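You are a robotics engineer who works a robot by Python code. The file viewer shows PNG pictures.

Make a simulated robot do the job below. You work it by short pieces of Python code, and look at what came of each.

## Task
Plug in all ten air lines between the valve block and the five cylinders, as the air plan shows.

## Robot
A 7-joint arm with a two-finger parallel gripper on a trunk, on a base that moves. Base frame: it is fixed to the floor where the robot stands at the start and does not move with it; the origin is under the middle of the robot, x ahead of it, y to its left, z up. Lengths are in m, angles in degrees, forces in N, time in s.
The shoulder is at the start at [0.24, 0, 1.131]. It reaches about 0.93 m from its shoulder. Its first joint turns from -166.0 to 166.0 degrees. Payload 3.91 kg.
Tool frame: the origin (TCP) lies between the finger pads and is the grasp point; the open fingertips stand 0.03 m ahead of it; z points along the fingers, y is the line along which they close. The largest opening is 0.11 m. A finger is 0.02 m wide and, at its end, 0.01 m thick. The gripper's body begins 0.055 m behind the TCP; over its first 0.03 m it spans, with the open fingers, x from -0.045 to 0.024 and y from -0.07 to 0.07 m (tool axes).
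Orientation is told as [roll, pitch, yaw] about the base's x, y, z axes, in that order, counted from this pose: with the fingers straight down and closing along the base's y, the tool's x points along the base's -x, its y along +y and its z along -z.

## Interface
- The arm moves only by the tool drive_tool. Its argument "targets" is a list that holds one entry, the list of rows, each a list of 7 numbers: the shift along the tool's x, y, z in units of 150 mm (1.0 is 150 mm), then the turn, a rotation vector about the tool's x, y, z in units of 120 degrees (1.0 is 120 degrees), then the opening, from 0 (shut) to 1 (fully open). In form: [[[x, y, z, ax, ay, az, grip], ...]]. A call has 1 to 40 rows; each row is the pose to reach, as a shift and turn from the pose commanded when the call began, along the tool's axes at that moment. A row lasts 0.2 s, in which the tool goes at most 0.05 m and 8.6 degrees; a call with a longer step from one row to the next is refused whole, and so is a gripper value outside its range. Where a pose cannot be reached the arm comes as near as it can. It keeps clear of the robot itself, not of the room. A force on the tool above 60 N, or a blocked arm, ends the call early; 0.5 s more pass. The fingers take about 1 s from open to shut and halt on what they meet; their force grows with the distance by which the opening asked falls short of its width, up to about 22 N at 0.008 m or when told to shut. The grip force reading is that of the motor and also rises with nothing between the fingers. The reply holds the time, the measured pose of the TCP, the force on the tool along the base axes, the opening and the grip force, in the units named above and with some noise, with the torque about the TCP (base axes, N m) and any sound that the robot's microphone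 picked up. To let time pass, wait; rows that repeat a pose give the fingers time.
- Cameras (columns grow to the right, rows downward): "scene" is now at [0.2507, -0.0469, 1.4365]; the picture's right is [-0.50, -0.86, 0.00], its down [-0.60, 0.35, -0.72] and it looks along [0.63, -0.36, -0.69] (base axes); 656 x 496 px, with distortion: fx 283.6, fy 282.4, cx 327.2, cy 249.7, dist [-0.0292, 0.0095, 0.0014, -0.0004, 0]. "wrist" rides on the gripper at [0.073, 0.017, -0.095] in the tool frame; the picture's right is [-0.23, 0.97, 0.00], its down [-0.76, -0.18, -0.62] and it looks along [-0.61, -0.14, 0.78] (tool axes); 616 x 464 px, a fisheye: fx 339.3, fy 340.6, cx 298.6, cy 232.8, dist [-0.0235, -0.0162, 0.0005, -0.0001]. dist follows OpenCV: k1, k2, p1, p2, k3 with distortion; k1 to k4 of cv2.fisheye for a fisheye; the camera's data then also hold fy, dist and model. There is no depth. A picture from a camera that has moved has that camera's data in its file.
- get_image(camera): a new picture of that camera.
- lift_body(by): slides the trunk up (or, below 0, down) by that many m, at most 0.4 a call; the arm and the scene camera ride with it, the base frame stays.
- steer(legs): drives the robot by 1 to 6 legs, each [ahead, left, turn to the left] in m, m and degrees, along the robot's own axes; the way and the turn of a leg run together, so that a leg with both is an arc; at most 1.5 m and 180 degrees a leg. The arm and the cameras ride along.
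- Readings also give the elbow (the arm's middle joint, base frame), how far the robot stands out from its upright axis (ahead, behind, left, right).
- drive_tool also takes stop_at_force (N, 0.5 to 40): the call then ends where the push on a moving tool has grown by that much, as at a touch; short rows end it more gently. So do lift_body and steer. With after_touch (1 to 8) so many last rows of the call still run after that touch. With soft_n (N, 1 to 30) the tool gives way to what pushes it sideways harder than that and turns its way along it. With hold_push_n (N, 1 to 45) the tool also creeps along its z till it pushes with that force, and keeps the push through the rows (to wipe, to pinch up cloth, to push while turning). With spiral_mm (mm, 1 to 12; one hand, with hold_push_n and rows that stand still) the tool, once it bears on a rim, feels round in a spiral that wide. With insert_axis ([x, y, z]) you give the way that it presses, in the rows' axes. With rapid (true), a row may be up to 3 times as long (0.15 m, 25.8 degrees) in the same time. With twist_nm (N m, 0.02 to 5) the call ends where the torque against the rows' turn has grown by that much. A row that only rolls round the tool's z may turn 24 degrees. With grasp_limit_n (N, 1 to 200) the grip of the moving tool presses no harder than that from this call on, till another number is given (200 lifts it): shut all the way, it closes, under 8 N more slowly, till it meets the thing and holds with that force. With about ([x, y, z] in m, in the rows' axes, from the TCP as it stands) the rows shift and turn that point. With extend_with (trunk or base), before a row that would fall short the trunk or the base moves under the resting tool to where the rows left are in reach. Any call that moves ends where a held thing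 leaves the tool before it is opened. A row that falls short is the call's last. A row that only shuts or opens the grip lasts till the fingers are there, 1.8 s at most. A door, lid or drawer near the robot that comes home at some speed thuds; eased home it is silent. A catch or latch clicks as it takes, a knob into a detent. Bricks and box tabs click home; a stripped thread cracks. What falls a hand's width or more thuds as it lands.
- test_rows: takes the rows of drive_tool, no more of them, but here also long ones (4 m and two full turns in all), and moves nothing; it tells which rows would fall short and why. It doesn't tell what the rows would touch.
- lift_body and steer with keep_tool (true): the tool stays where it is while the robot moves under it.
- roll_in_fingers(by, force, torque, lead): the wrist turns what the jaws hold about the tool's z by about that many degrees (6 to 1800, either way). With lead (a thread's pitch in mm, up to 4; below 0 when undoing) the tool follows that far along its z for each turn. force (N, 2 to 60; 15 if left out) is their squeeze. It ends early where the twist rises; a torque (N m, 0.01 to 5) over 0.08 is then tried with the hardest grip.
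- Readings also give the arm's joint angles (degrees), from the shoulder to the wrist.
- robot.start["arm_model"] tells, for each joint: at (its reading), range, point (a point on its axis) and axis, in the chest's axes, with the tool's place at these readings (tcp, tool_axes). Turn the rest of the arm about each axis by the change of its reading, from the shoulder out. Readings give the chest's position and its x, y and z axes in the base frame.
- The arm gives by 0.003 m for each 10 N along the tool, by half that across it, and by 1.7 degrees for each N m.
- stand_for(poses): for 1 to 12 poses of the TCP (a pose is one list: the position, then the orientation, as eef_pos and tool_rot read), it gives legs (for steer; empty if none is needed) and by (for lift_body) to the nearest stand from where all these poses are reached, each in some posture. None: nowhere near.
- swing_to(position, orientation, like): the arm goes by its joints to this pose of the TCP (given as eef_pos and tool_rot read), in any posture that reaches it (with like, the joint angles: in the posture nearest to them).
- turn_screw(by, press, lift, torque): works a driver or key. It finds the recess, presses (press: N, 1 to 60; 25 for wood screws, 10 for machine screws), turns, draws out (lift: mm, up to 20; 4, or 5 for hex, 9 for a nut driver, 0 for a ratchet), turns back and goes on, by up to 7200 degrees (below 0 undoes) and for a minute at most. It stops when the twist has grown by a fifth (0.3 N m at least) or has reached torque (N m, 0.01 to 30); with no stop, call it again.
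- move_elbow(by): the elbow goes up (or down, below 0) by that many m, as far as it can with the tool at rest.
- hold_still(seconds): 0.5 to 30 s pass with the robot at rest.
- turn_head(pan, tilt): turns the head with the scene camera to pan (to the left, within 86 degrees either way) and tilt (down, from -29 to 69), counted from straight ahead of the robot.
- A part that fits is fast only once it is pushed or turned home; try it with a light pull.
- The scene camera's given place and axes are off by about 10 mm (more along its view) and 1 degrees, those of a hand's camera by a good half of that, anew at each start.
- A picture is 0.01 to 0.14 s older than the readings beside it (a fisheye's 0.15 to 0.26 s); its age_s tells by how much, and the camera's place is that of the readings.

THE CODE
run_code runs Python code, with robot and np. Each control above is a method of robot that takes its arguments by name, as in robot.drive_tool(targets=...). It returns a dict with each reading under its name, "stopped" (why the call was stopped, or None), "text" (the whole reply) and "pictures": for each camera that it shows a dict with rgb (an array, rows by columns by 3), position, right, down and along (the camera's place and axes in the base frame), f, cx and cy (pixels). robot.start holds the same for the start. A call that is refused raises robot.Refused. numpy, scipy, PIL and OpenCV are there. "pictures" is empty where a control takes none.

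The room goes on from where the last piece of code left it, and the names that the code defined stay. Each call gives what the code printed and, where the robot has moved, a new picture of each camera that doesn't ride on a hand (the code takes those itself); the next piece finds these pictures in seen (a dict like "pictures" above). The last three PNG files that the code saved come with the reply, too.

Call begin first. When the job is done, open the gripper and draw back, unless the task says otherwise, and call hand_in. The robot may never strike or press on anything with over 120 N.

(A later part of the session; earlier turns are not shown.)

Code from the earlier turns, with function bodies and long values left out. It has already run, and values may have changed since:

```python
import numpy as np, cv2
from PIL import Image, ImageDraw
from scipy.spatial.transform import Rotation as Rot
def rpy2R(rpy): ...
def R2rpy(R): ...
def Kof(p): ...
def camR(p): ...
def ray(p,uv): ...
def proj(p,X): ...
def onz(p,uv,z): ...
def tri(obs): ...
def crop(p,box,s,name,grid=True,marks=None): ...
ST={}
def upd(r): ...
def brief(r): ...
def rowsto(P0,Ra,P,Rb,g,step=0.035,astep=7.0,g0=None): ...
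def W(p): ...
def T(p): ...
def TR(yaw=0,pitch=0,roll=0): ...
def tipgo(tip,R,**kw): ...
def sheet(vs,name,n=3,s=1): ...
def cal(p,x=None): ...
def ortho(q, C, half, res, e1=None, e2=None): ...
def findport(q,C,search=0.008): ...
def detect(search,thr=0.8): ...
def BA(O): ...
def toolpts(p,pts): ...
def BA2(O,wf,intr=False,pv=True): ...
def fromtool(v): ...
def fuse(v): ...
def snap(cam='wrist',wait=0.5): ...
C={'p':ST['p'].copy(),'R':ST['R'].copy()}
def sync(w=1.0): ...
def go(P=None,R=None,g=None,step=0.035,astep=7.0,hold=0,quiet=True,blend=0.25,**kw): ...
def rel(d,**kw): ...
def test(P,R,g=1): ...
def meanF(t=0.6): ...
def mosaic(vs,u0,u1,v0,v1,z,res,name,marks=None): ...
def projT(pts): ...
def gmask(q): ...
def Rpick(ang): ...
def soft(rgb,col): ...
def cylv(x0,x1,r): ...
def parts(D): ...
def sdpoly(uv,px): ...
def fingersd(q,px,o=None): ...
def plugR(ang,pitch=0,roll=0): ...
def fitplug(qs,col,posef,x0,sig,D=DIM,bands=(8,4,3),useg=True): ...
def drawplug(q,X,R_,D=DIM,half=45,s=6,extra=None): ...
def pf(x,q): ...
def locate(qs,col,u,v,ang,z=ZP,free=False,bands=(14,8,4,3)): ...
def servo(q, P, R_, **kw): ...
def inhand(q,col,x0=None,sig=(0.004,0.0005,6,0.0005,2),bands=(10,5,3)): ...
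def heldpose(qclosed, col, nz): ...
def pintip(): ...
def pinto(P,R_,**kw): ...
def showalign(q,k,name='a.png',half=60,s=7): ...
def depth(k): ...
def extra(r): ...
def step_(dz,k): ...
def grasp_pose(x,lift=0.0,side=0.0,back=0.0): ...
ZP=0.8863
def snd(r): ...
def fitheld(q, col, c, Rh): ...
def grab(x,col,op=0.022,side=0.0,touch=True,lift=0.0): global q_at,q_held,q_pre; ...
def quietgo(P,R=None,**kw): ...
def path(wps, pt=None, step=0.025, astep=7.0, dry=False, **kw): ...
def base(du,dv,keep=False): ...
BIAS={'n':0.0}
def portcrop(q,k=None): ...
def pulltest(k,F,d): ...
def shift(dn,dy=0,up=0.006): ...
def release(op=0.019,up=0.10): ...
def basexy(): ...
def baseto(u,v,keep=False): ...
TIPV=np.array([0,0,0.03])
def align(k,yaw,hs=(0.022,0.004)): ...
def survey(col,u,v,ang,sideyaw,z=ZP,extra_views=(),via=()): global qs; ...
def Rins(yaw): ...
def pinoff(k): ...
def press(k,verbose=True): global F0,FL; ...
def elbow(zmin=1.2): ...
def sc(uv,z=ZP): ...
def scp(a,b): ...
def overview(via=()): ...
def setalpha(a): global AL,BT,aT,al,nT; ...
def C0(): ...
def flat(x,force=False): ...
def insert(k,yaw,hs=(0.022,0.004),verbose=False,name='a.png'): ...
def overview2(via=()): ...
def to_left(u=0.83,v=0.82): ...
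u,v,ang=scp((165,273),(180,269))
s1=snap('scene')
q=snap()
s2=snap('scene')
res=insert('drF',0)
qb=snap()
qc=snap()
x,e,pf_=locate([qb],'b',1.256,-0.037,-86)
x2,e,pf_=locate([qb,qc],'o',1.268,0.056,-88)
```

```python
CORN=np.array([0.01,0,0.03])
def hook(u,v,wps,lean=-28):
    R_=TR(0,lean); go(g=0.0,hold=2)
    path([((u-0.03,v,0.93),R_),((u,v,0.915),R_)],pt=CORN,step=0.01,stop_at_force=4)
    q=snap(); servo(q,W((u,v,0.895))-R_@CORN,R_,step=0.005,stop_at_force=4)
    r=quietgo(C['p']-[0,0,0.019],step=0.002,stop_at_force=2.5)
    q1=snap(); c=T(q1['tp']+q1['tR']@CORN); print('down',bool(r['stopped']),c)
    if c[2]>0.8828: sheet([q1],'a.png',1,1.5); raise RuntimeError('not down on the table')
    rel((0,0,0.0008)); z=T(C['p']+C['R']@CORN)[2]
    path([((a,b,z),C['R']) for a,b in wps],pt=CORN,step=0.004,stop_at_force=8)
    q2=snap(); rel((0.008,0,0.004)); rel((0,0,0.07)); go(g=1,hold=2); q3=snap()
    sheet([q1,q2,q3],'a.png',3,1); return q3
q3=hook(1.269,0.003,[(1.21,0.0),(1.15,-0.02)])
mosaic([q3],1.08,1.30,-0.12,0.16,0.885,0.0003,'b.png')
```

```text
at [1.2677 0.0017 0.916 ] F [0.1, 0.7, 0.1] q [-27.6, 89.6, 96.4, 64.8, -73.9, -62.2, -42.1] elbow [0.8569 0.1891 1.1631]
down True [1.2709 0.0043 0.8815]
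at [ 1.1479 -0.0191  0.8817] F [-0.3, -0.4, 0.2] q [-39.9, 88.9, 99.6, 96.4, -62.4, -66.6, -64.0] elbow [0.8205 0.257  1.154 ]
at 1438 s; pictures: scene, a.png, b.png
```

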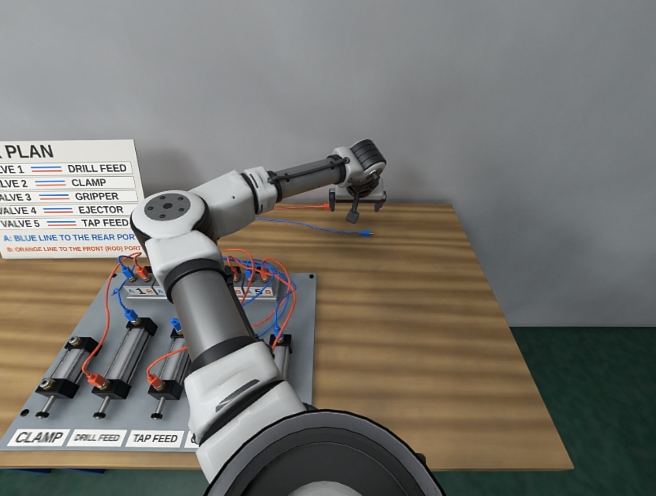

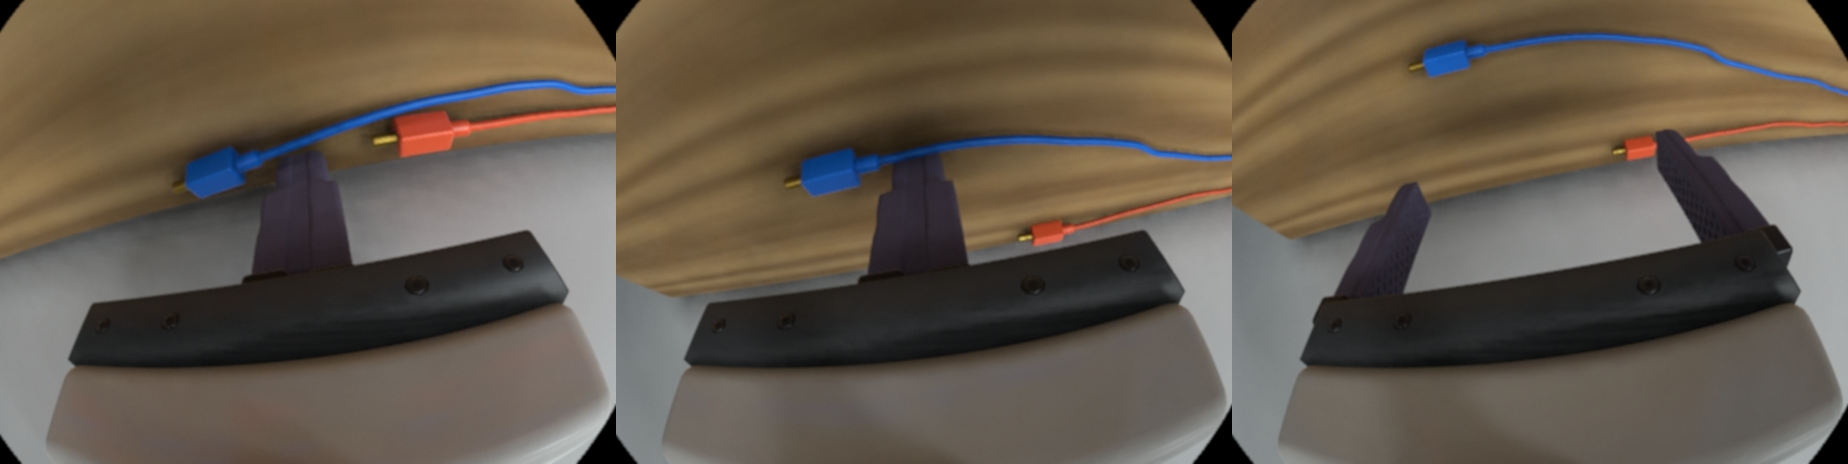

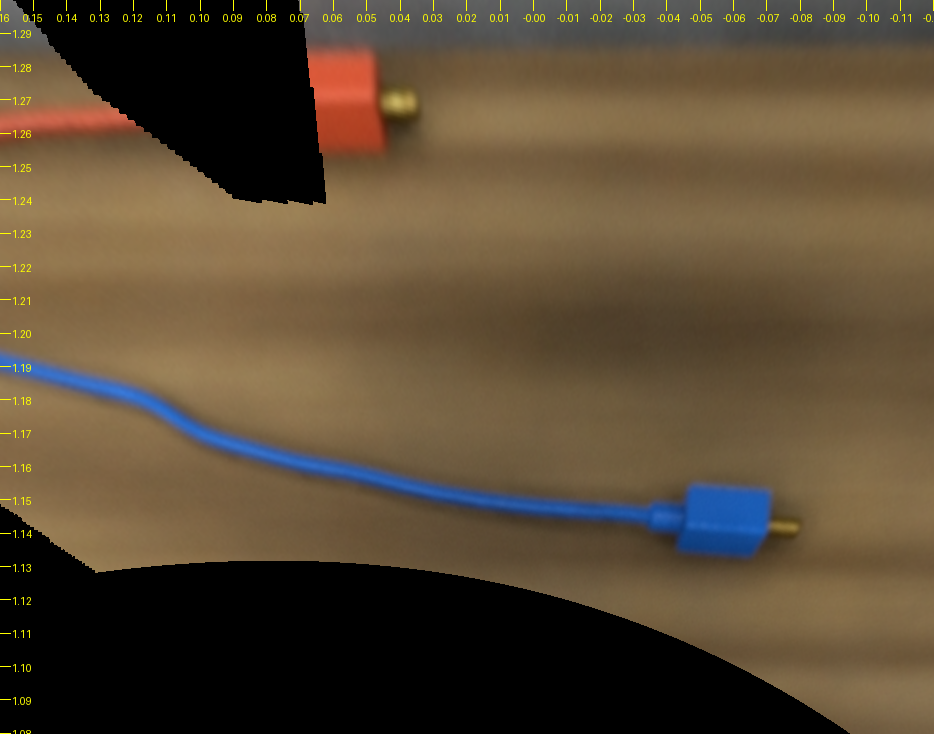

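```python
setalpha(40)
x,e=survey('b',1.143,-0.057,-95,0)
elbow(1.2)
assert e<0.22 and abs(x[5])<12
grab(flat(x),'b',op=0.024); Image.open('a.png').save('c.png')
path([((1.14,-0.04,0.98),C['R']),((1.135,0.02,1.10),TR(75,10)),((1.13,0.10,1.22),TR(35,-30)),((1.12,0.16,1.35),TR(0,-55)),((1.08,0.2,1.50),TR(0,-65))],step=0.018)
s1=to_left(0.83,0.79); crop(s1,(0,0,450,400),2.5,'a.png')
```

```text
at [ 1.1425 -0.0566  0.9587] F [0.7, 0.3, -0.1] q [-32.7, 94.7, 92.5, 87.9, -82.5, -79.1, -55.8] elbow [0.8446 0.2181 1.196 ]
at [ 1.1429 -0.0628  0.9487] F [-0.6, 0.1, 0.0] q [-38.1, 74.6, 77.8, 66.0, -118.7, -77.8, -106.6] elbow [0.8184 0.2415 1.0826]
plug [  1.1423  -0.0559 -95.0233   0.8868   0.0495  -0.2573] 0.185
elbow [0.8292 0.2421 1.1991] [-36.2, 96.5, 112.3, 66.0, -159.3, -63.2, -89.0] 
refit [  1.1422  -0.0553 -93.9183] 0.145 shift mm [-0.1  0.6]
touch True above planned mm -1.9
opening 0.0122 held a,n mm -1.2 1.2 fit -0.6 0.367
at [1.0771 0.1965 1.5025] F [0.3, -0.7, 0.4] q [-57.0, 117.3, 33.1, 73.2, -75.1, -90.6, -21.8] elbow [0.7039 0.2963 1.3024]
at [0.9974 0.2767 1.5113] F [-0.8, -0.5, -0.1] q [-67.3, 114.4, 23.5, 74.7, -79.8, -96.0, -15.1] elbow [0.6563 0.3357 1.2869]
base [0.2535 0.2824] -24.3 dt 5.3 tool [0.9624 0.2766 1.537 ] None  [-47.3, 123.9, 34.0, 82.3, -72.4, -99.2, -39.5]
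at [0.83   0.7696 1.4713] F [-0.3, 0.5, -0.6] q [-83.7, 112.6, 27.8, 71.4, -52.9, -104.8, -23.3] elbow [0.5423 0.6011 1.2763]
base [0.1444 0.3787] -24.4 dt 3.4 tool [0.8091 0.7455 1.4992] None  [-70.2, 117.0, 36.1, 71.4, -49.2, -107.3, -34.9]
at [0.8293 0.7909 1.3322] F [0.1, -0.6, 0.0] q [-80.4, 106.0, 46.1, 90.9, -55.4, -105.9, -50.2] elbow [0.4672 0.7103 1.2331]
at 1493 s; pictures: scene, b.png, c.png, a.png
```

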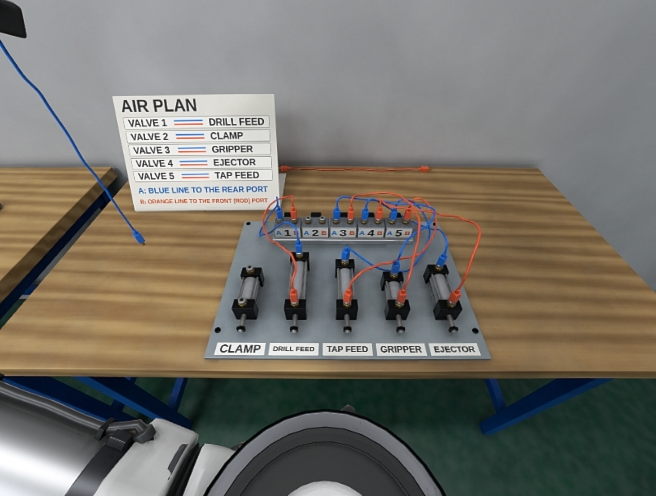

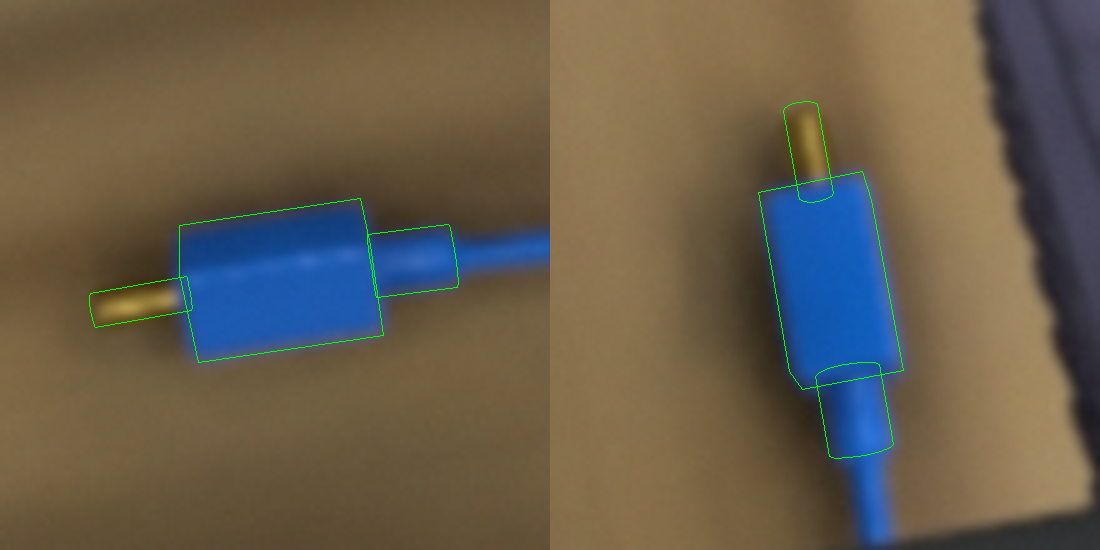

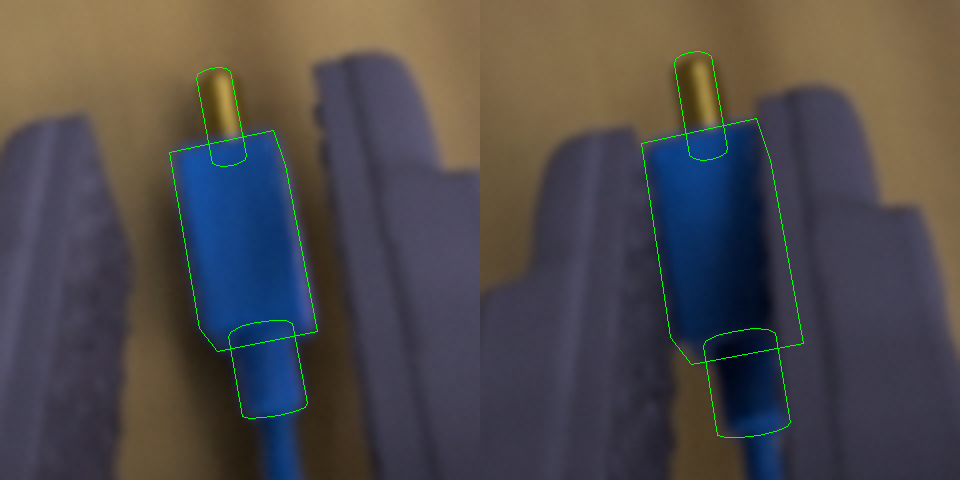

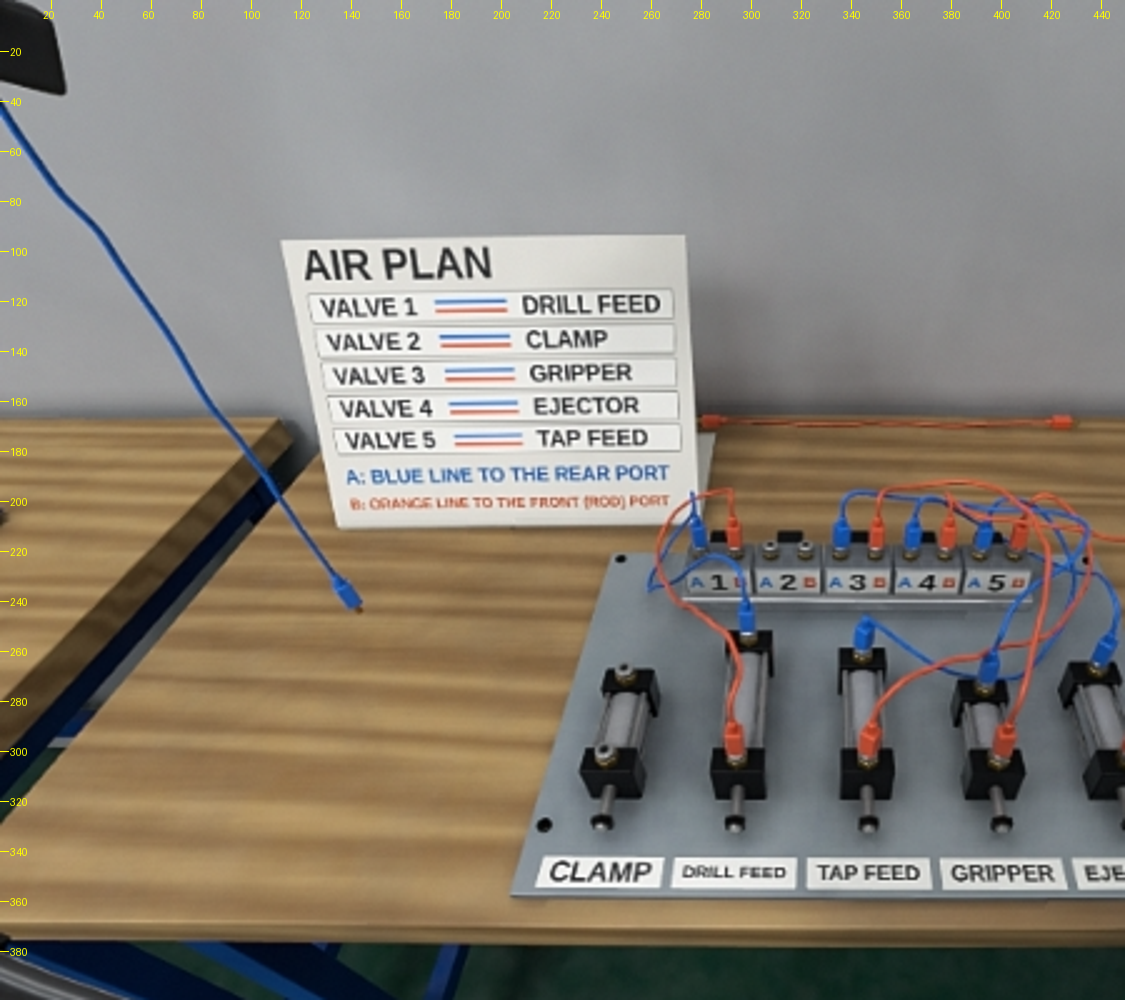

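```python
import inspect
print(ST['r']['elbow'], ST['r'].get('chest'), ST['o'])
path([((0.835,0.75,1.265),TR(55,-52)),((0.85,0.65,1.20),Rins(55))],step=0.015); elbow(1.22)
s0=snap('scene')
path([((0.875,0.54,1.125),Rins(40)),((0.90,0.45,1.06),Rins(25)),((0.915,0.4308,1.0),Rins(20))],step=0.015); elbow(1.2)
q=snap(); s1=snap('scene')
sheet([q],'a.png',1,1.6)
c=proj(s1,W((0.85,0.55,0.93))); crop(s1,(c[0]-150,c[1]-90,c[0]+150,c[1]+90),4,'b.png')
```

```text
[0.7213, 0.4501, 1.2331] None 0.0122
at [0.849  0.6499 1.2012] F [-0.9, 0.6, -0.1] q [-78.0, 110.1, 60.2, 104.5, -76.8, -108.0, -77.7] elbow [0.4831 0.699  1.2502]
at [0.9159 0.4314 1.0007] F [0.2, -0.2, -0.3] q [-62.4, 97.1, 79.3, 124.8, -62.2, -89.4, -81.9] elbow [0.582  0.6814 1.1595]
elbow [0.5715 0.6784 1.1999] [-63.6, 103.7, 82.5, 124.8, -65.6, -83.5, -84.8]
at 1504 s; pictures: scene, a.png, b.png
```

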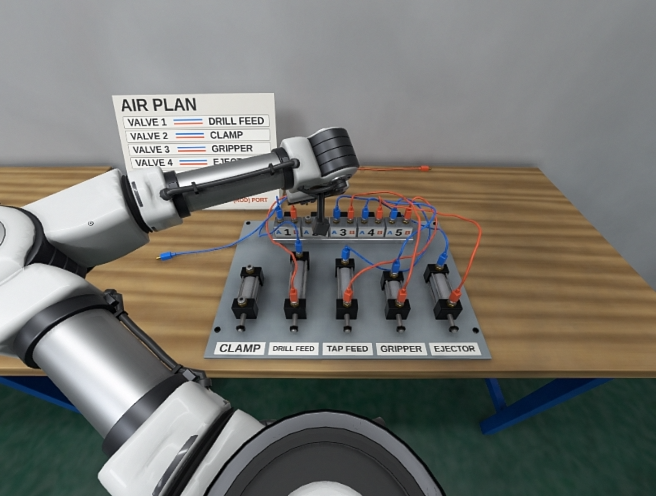

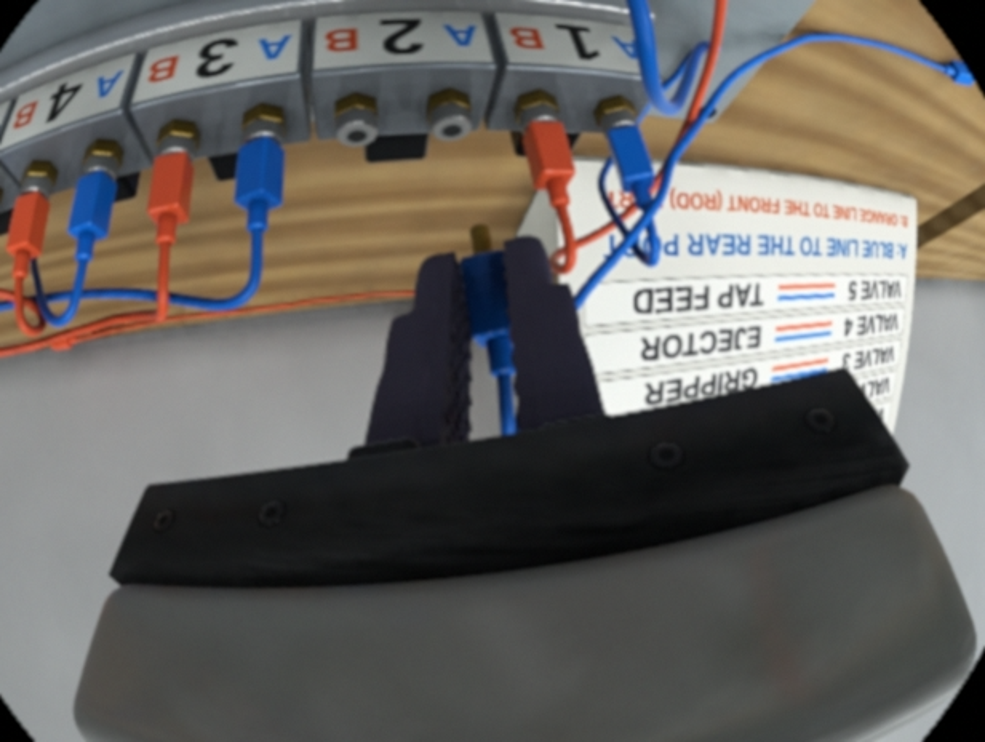

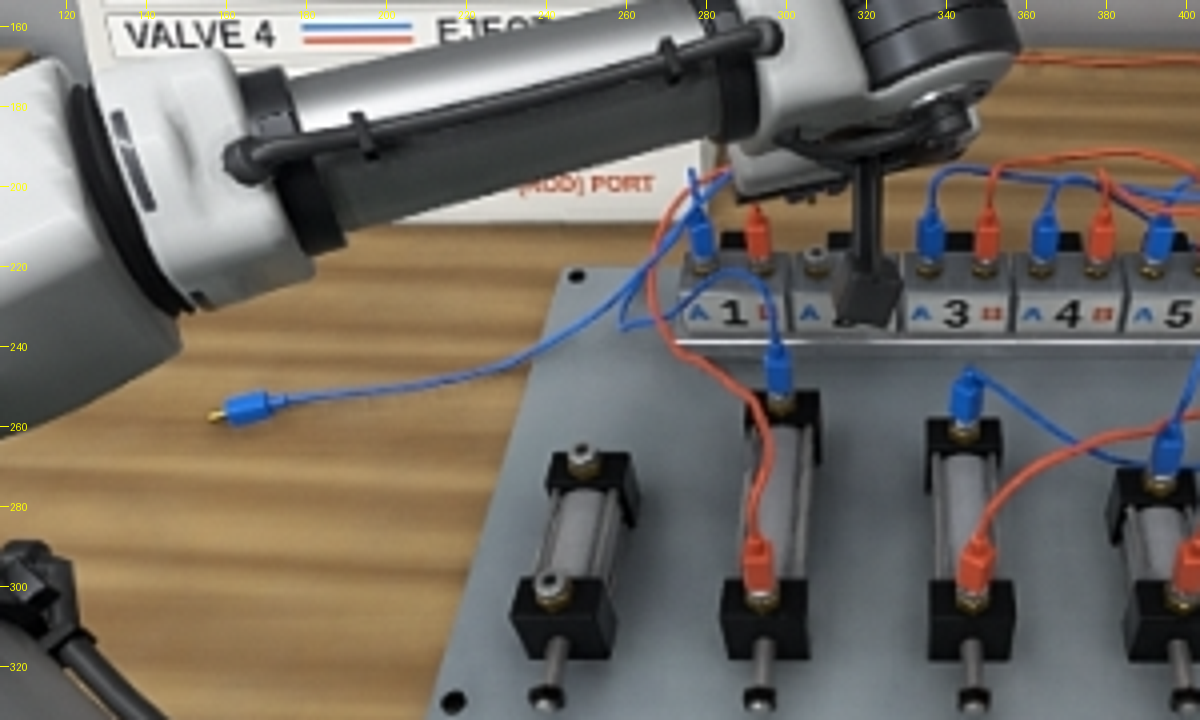

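```python
path([((0.928,0.4308,0.985),Rins(20))],step=0.01); res=insert('2A',20)
if res=='ok':
    qa=release(op=0.018); sheet([qa],'b.png',1,1.6)
```

```text
at [0.9288 0.4296 0.9866] F [0.2, 0.5, 0.2] q [-62.1, 102.3, 84.7, 122.8, -63.4, -82.5, -84.5] elbow [0.578  0.6736 1.1892]
port seen True 0.92 [-0.1 -0.2  0. ]
port seen True 0.91 [-0.3 -0.6  0. ]
final: pin-map n,y,z [-0.2 -0.5  3.3] port n,y 0.88 [1.3 0.4]
seated depth 10.6 ['snap'] pin-map n,y [-0.4  0.7] Fn,y [0.1 0.3]
pull [-1.  -0.  -5.2] depth 10.7 []
2A ok
at 1534 s; pictures: scene, a.png, b.png
```

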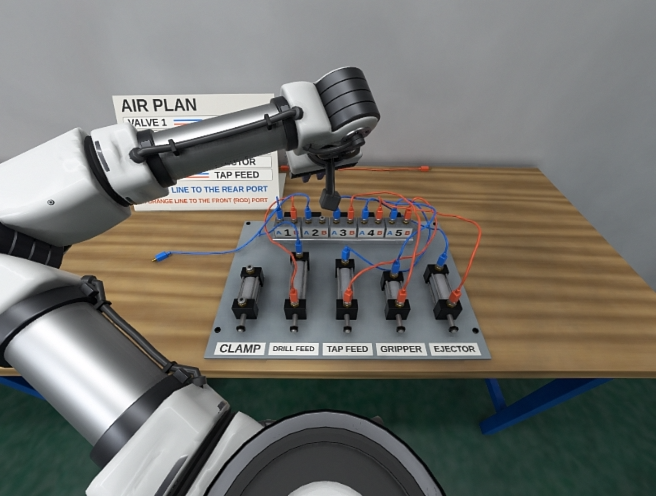

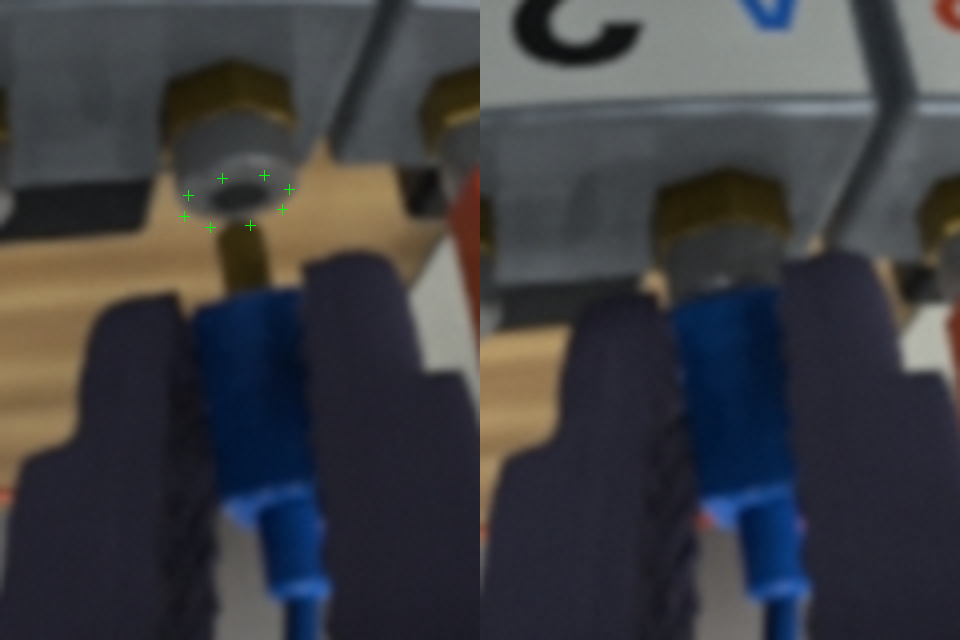

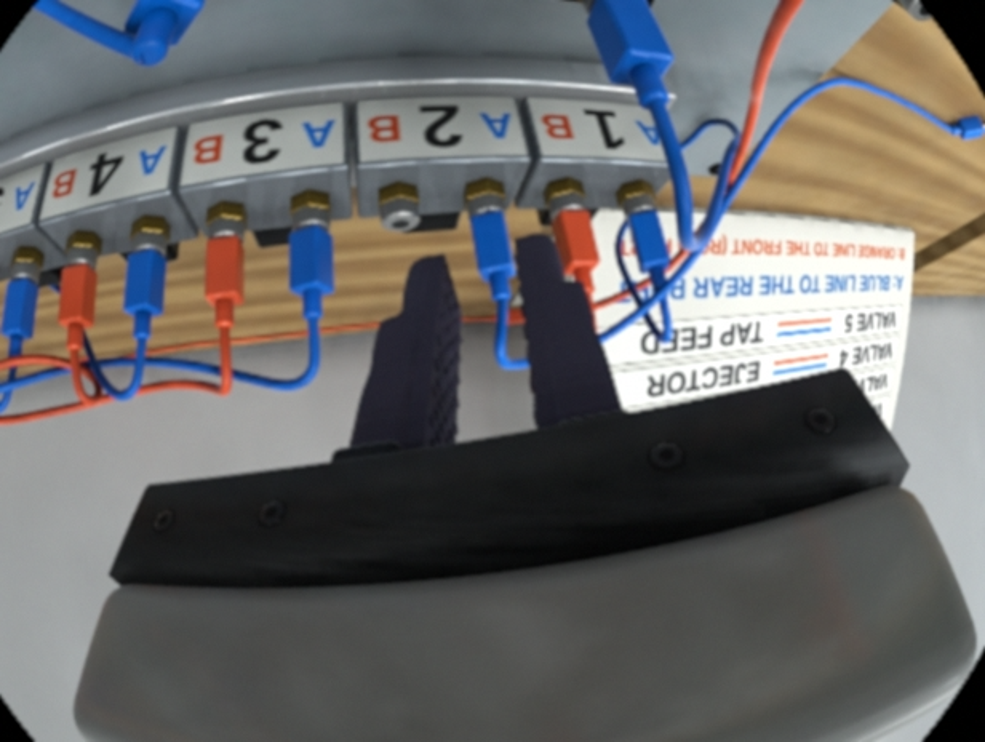

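```python
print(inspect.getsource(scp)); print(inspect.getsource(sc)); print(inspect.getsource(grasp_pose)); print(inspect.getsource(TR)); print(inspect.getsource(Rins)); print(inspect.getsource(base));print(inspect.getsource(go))
s1=seen['scene']
crop(s1,(130,190,330,310),6,'b.png')
print(ST['r'].keys())
print({k:ST['r'][k] for k in ST['r'] if k not in ('pictures','text')})
```

```text
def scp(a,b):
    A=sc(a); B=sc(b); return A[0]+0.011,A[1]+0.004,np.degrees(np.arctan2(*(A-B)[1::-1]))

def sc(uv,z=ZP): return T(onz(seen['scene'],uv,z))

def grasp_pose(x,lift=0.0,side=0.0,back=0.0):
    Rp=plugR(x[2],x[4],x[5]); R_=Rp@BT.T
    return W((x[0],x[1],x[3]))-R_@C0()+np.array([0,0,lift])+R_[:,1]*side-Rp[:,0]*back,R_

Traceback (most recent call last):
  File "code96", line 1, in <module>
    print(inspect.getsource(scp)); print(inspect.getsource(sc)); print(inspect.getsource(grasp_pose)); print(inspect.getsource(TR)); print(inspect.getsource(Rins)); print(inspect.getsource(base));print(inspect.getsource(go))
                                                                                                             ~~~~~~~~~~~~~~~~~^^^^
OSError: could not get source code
at 1534 s; pictures: none, as the robot has not moved
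```

```python
s1=seen['scene']
crop(s1,(130,190,330,310),6,'b.png')
print({k:ST['r'][k] for k in ST['r'] if k not in ('pictures','text')})
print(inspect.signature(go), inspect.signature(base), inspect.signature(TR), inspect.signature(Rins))
```

```text
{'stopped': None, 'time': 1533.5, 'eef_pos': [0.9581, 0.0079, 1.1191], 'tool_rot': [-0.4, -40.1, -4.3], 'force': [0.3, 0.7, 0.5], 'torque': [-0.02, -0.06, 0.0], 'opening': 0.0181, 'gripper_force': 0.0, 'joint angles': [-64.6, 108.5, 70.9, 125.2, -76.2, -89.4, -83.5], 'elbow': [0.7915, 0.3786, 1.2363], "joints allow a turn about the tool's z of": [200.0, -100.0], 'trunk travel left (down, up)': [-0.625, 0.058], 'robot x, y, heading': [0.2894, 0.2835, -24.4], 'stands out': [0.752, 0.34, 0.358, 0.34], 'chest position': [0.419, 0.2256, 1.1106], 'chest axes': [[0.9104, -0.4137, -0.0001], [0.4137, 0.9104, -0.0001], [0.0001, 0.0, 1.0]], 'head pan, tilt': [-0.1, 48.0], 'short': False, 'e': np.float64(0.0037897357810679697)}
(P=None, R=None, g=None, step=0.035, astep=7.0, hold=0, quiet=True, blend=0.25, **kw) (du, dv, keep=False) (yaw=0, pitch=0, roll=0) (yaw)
at 1534 s; pictures: b.png
```

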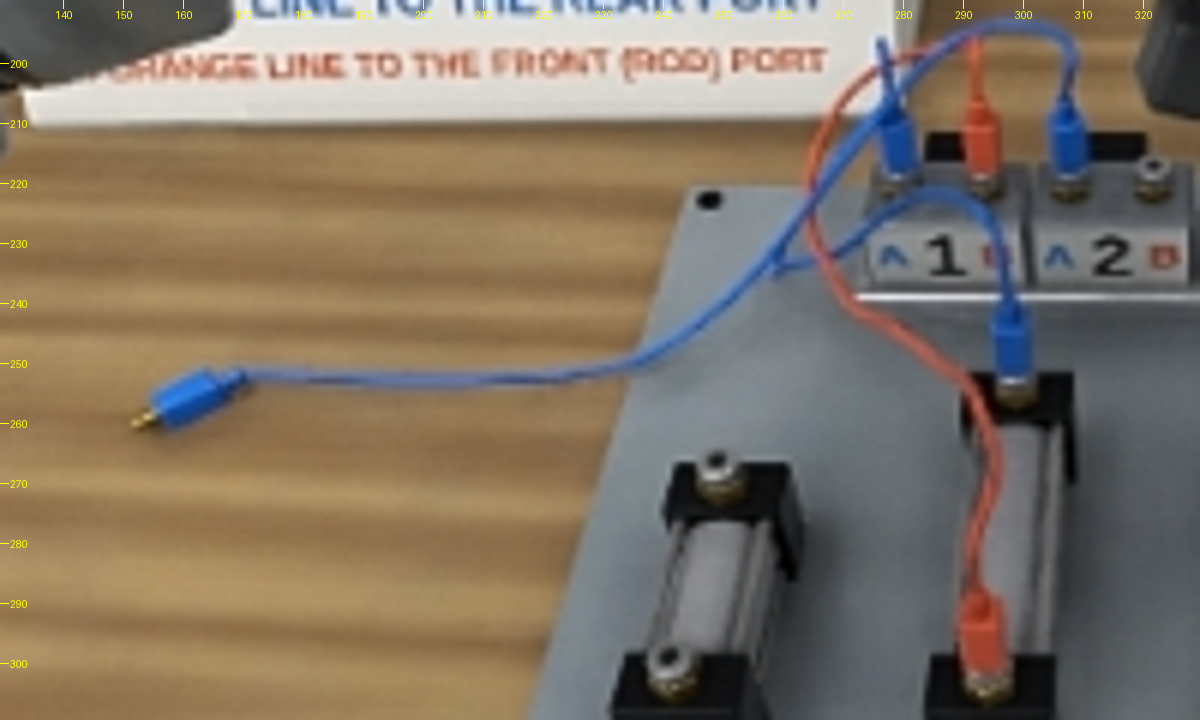

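```python
u,v,ang=scp((161,256),(170,252.3)); print(u,v,ang, sc((152.5,260)), sc((170,252.3)))
u-=0.003; v-=0.006
x0=np.array([u,v,ang,ZP,0,0]); P,R_=grasp_pose(x0,lift=0.06)
print(T(P), Rot.from_matrix(R_).as_euler('xyz',degrees=True))
path([((0.87,0.55,1.14),TR(15,-25)),((u,v,1.06),TR(15,-15)),((u,v,0.96),TR(15,-15)),(T(P+R_@TIPV),R_)],pt=TIPV,dry=True)
```

```text
0.8642614905760116 0.7927403806341157 124.33787270830534 [0.8404 0.8045 0.8863] [0.8654 0.7709 0.8863]
[0.8709 0.7727 0.968 ] [180.     -50.      99.6379]
TEST (36 rows): every row is in reach
at 1534 s; pictures: scene
```

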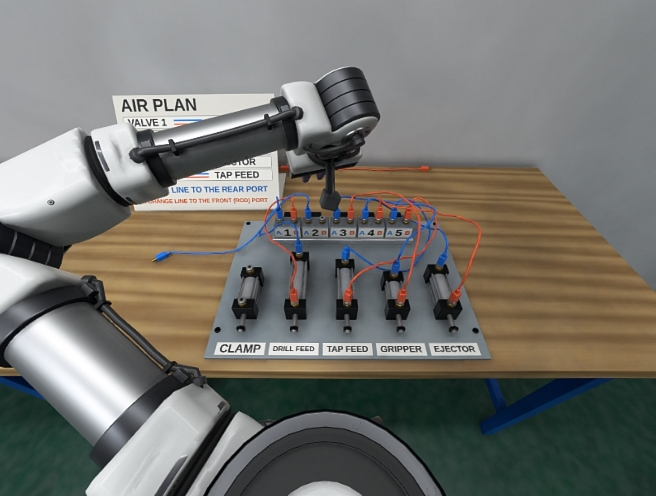

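```python
s1=seen['scene']
bl=sc((134.7,210),0.882); br=sc((281.5,208.5),0.882); print(bl,br)
for px,vv in [((112.5,95.5),bl[1]),((275,92.5),br[1])]:
    for z in [1.10,1.13,1.16,1.19]:
        print(px,z,sc(px,z))
am=robot.start['arm_model']; print(am)
```

```text
[1.0335 0.9404 0.882 ] [1.0387 0.5138 0.882 ]
(112.5, 95.5) 1.1 [1.307  1.0265 1.1   ]
(112.5, 95.5) 1.13 [1.2192 0.9637 1.13  ]
(112.5, 95.5) 1.16 [1.1315 0.9009 1.16  ]
(112.5, 95.5) 1.19 [1.0438 0.8381 1.19  ]
(275, 92.5) 1.1 [1.3193 0.5393 1.1   ]
(275, 92.5) 1.13 [1.2304 0.5239 1.13  ]
(275, 92.5) 1.16 [1.1415 0.5084 1.16  ]
(275, 92.5) 1.19 [1.0525 0.493  1.19  ]
{'at': [-84.33, 111.53, 63.77, 104.03, -118.63, -108.02, -29.43], 'range': [[-164.0, 164.0], [-66.0, 124.0], [-147.0, 147.0], [2.0, 147.0], [-164.0, 164.0], [-115.0, 115.0], [-172.0, 172.0]], 'point': [[0.1, 0.0, 0.1], [0.1, 0.0, 0.0], [0.1099, 0.1, 0.0396], [0.164, 0.3244, 0.1466], [0.27, 0.3002, 0.1984], [0.4728, 0.1859, 0.2743], [0.4728, 0.1859, 0.2043]], 'axis': [[0.0, 0.0, -1.0], [0.9951, -0.0988, 0.0], [0.0919, 0.9257, 0.367], [0.4724, 0.2839, -0.8344], [0.8282, -0.4669, 0.3099], [-0.4911, -0.8711, -0.0002], [0.0006, -0.0001, -1.0]], 'slides': [False, False, False, False, False, False, False], 'tcp': [0.4729, 0.1859, 0.0693], 'tool_axes': [[-1.0, -0.0003, -0.0006], [-0.0003, 1.0, -0.0001], [0.0006, -0.0001, -1.0]]}
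at 1534 s; pictures: none, as the robot has not moved
```

```python
x,e=survey('b',u,v,ang,15,via=[((0.87,0.55,1.14),TR(15,-25)),((u,v,1.06),TR(15,-15))]); elbow(1.2)
```

```text
at [0.8584 0.7875 0.9615] F [-0.4, 0.0, -0.6] q [-85.2, 88.6, 77.3, 86.0, -83.9, -88.0, -14.8] elbow [0.4487 0.7359 1.1101]
at [0.86   0.7903 0.949 ] F [0.3, -0.2, 0.8] q [-55.6, 104.7, 113.9, 69.3, -76.0, -108.0, 49.2] elbow [0.6068 0.655  1.185 ]
plug [  0.8592   0.7883 130.0564   0.8863   1.5146  -2.3091] 0.158
at 1544 s; pictures: scene, b.png
```

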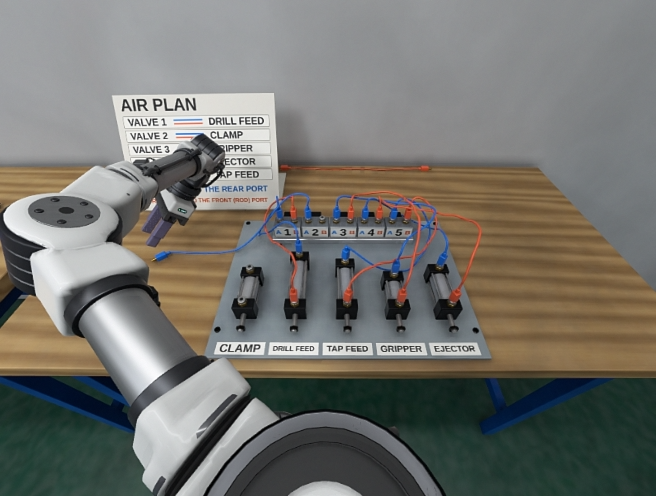

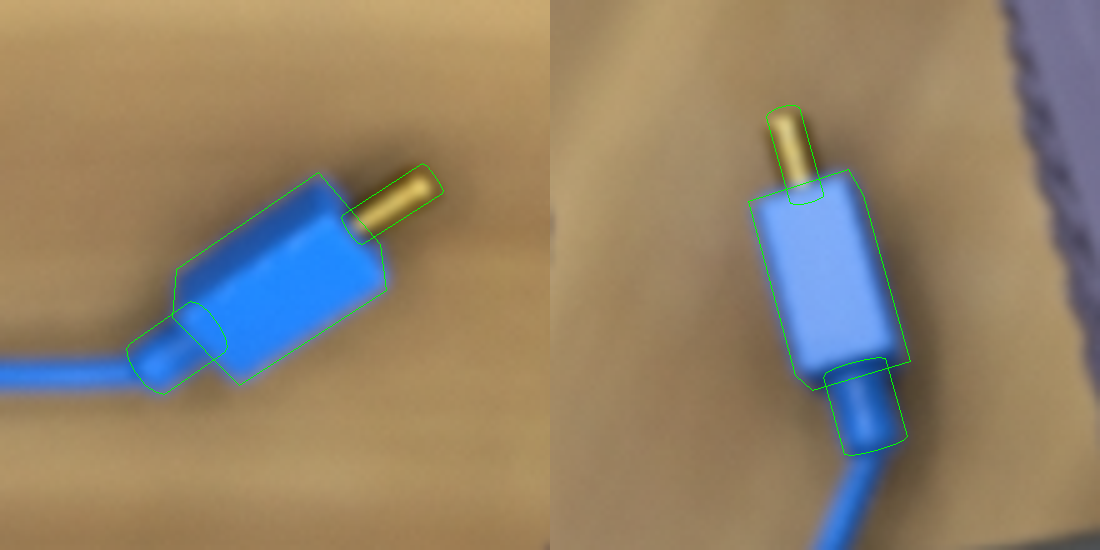

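```python
P,R_=grasp_pose(flat(x))
ok=path([(T(P+R_@TIPV),R_)],pt=TIPV,dry=True)
if ok:
    grab(flat(x),'b',op=0.024)
print(ST['r']['joint angles'], T(ST['r']['elbow']))
```

```text
TEST (3 rows): every row is in reach
refit [  0.8598   0.7874 130.5002] 0.138 shift mm [ 0.6 -1. ]
touch True above planned mm -1.6
opening 0.012 held a,n mm -1.0 1.2 fit 0.1 0.364
[-52.9, 101.5, 117.3, 63.9, -78.0, -107.9, 45.2] [0.6278 0.6474 1.1634]
at 1553 s; pictures: scene, a.png
```

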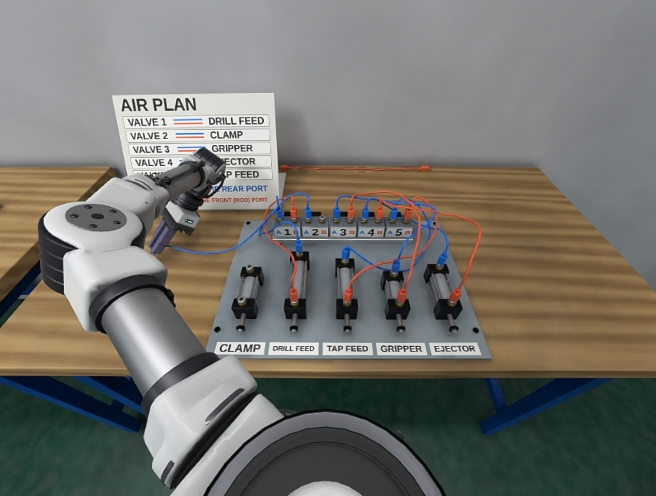

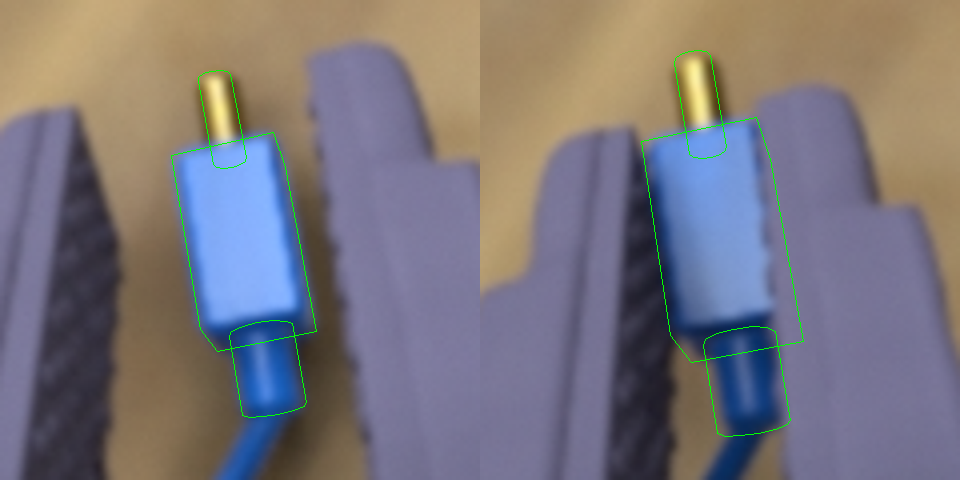

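```python
path([((0.85,0.785,0.97),C['R']),((0.85,0.73,1.06),TR(-45,15)),((0.83,0.66,1.10),Rins(-25))],step=0.018); elbow(1.22)
baseto(0.06,0.38,True); elbow(1.22)
path([((0.79,0.575,1.05),Rins(-25)),((0.778,0.5465,1.0),Rins(-25))],step=0.015); elbow(1.2)
q=snap(); s1=snap('scene')
sheet([q],'a.png',1,1.6)
c=proj(s1,W((0.82,0.55,0.96))); crop(s1,(c[0]-110,c[1]-70,c[0]+110,c[1]+70),5,'b.png')
```

```text
at [0.8308 0.6566 1.0999] F [-0.1, 0.7, -0.3] q [-99.6, 96.2, 66.0, 104.9, -113.2, -72.6, 15.7] elbow [0.3567 0.7389 1.1598]
elbow [0.3369 0.7234 1.2193] [-103.3, 105.7, 73.8, 105.2, -122.9, -63.1, 21.1] 
base [0.0598 0.3787] -24.5 dt 2.4 tool [0.811  0.6689 1.1372] None  [-89.3, 106.6, 78.1, 92.3, -120.4, -62.9, 20.9]
at [0.7769 0.5451 1.0013] F [-0.2, -0.3, 0.6] q [-96.0, 106.6, 85.5, 121.1, -106.8, -45.0, 0.6] elbow [0.2994 0.7251 1.2148]
at 1565 s; pictures: scene, a.png, b.png
```

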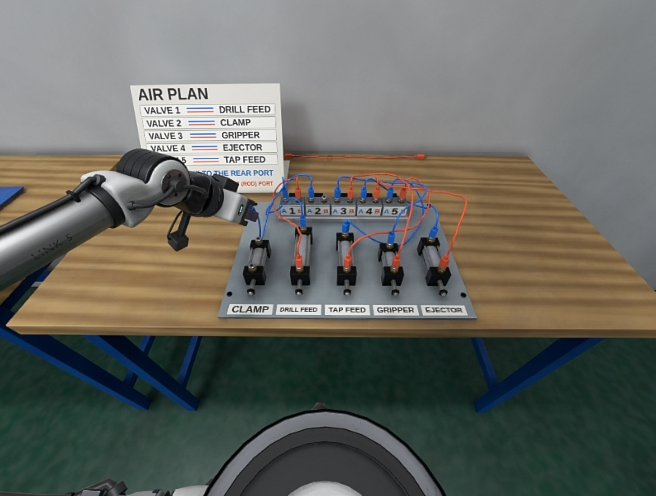

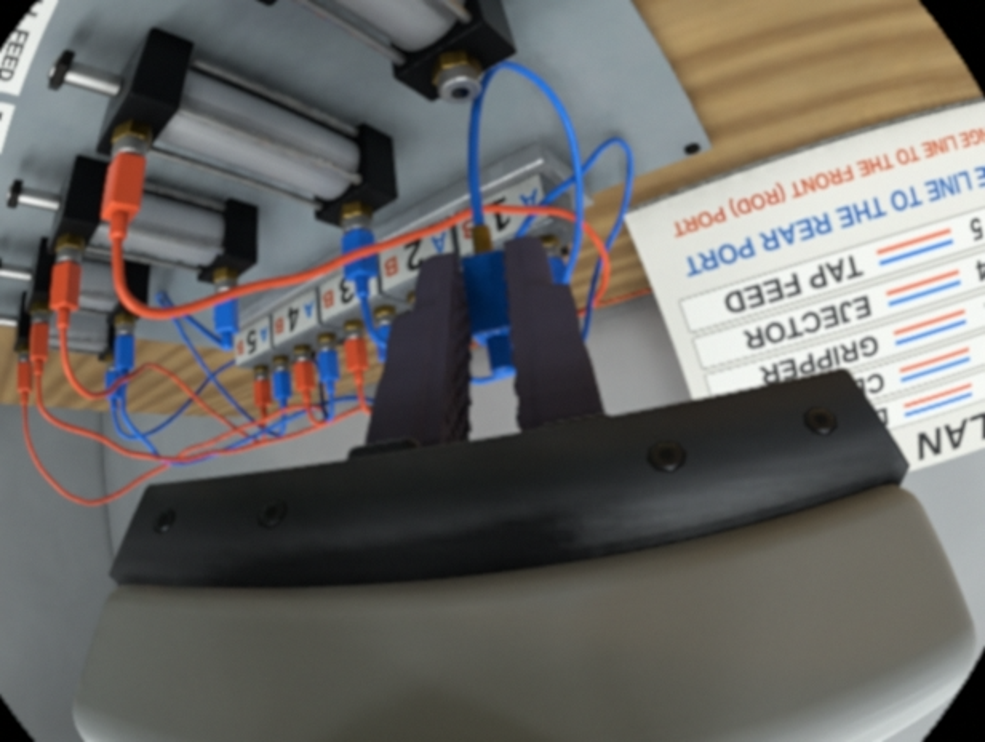

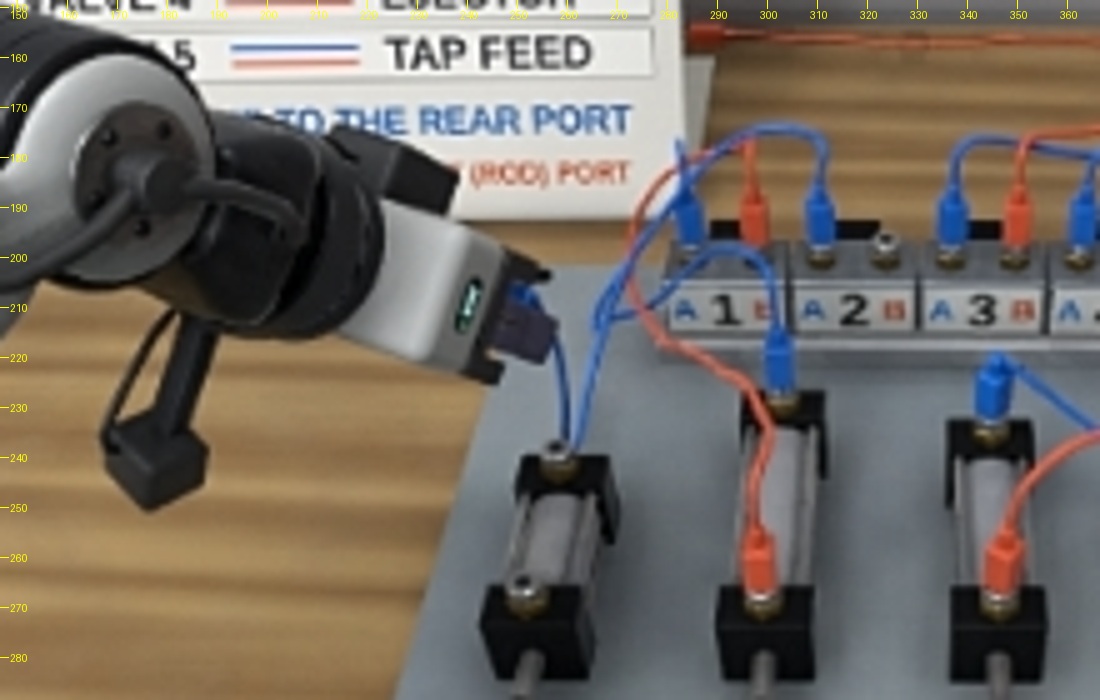

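```python
path([((0.780,0.5455,0.975),Rins(-25))],step=0.01)
q=snap(); s1=snap('scene')
sheet([q],'a.png',1,1.6)
c=proj(s1,W((0.80,0.55,0.96))); crop(s1,(c[0]-70,c[1]-50,c[0]+70,c[1]+50),7,'b.png')
```

```text
at [0.7798 0.5443 0.9766] F [0.6, -0.9, -0.8] q [-95.4, 106.2, 88.8, 121.6, -104.6, -42.4, 0.2] elbow [0.3006 0.7311 1.2099]
at 1567 s; pictures: scene, a.png, b.png
```

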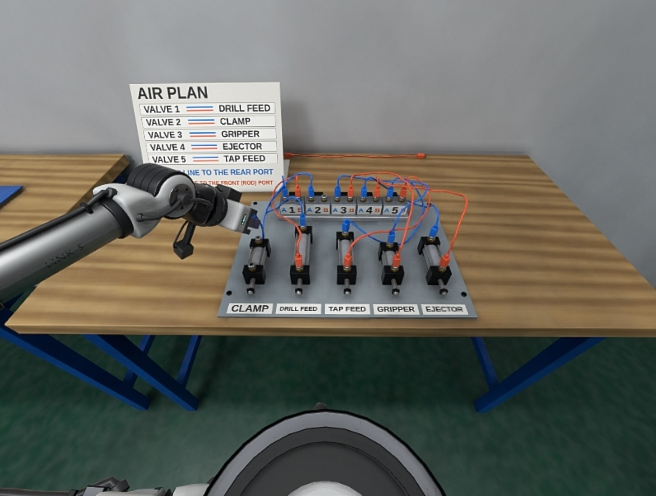

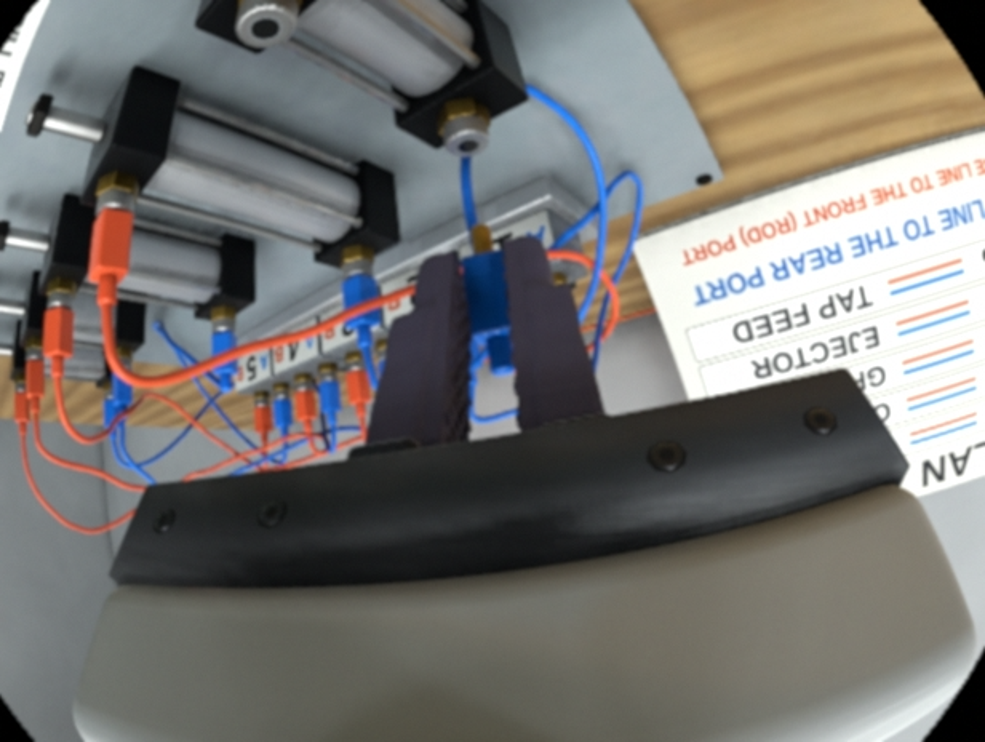

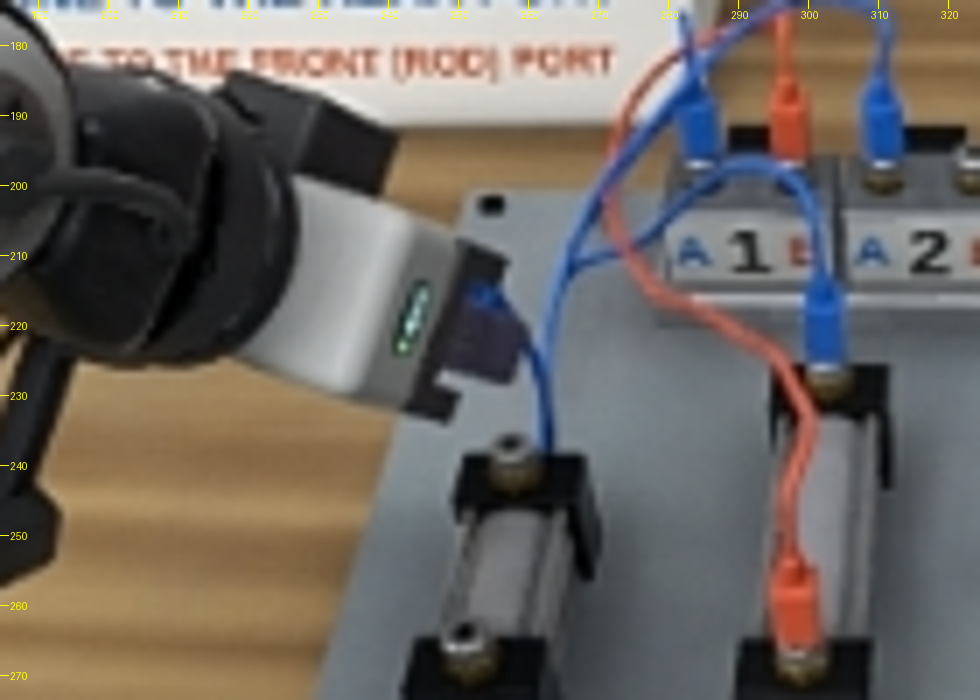

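```python
res=insert('clR',-25)
if res=='ok':
    qa=release(op=0.022); sheet([qa],'b.png',1,1.6)
```

```text
port seen True 0.94 [ 1.2 -1.7  0. ]
port seen True 0.94 [ 0.2 -0.4  0. ]
final: pin-map n,y,z [-1.6 -1.7  2.2] port n,y 0.92 [ 0.4 -0.9]
ON THE RIM depth -1.9 Fn,y [ 1.4 -0.9] Fz 6.8 pin-map [-1.5 -0.7]
retry at 0.0018
seated depth 10.2 ['snap'] pin-map n,y [ 1.8 -1.3] Fn,y [ 0.  -0.4]
pull [ 2.7 -1.9 -4. ] depth 10.1 []
clR ok
at 1602 s; pictures: scene, a.png, b.png
```

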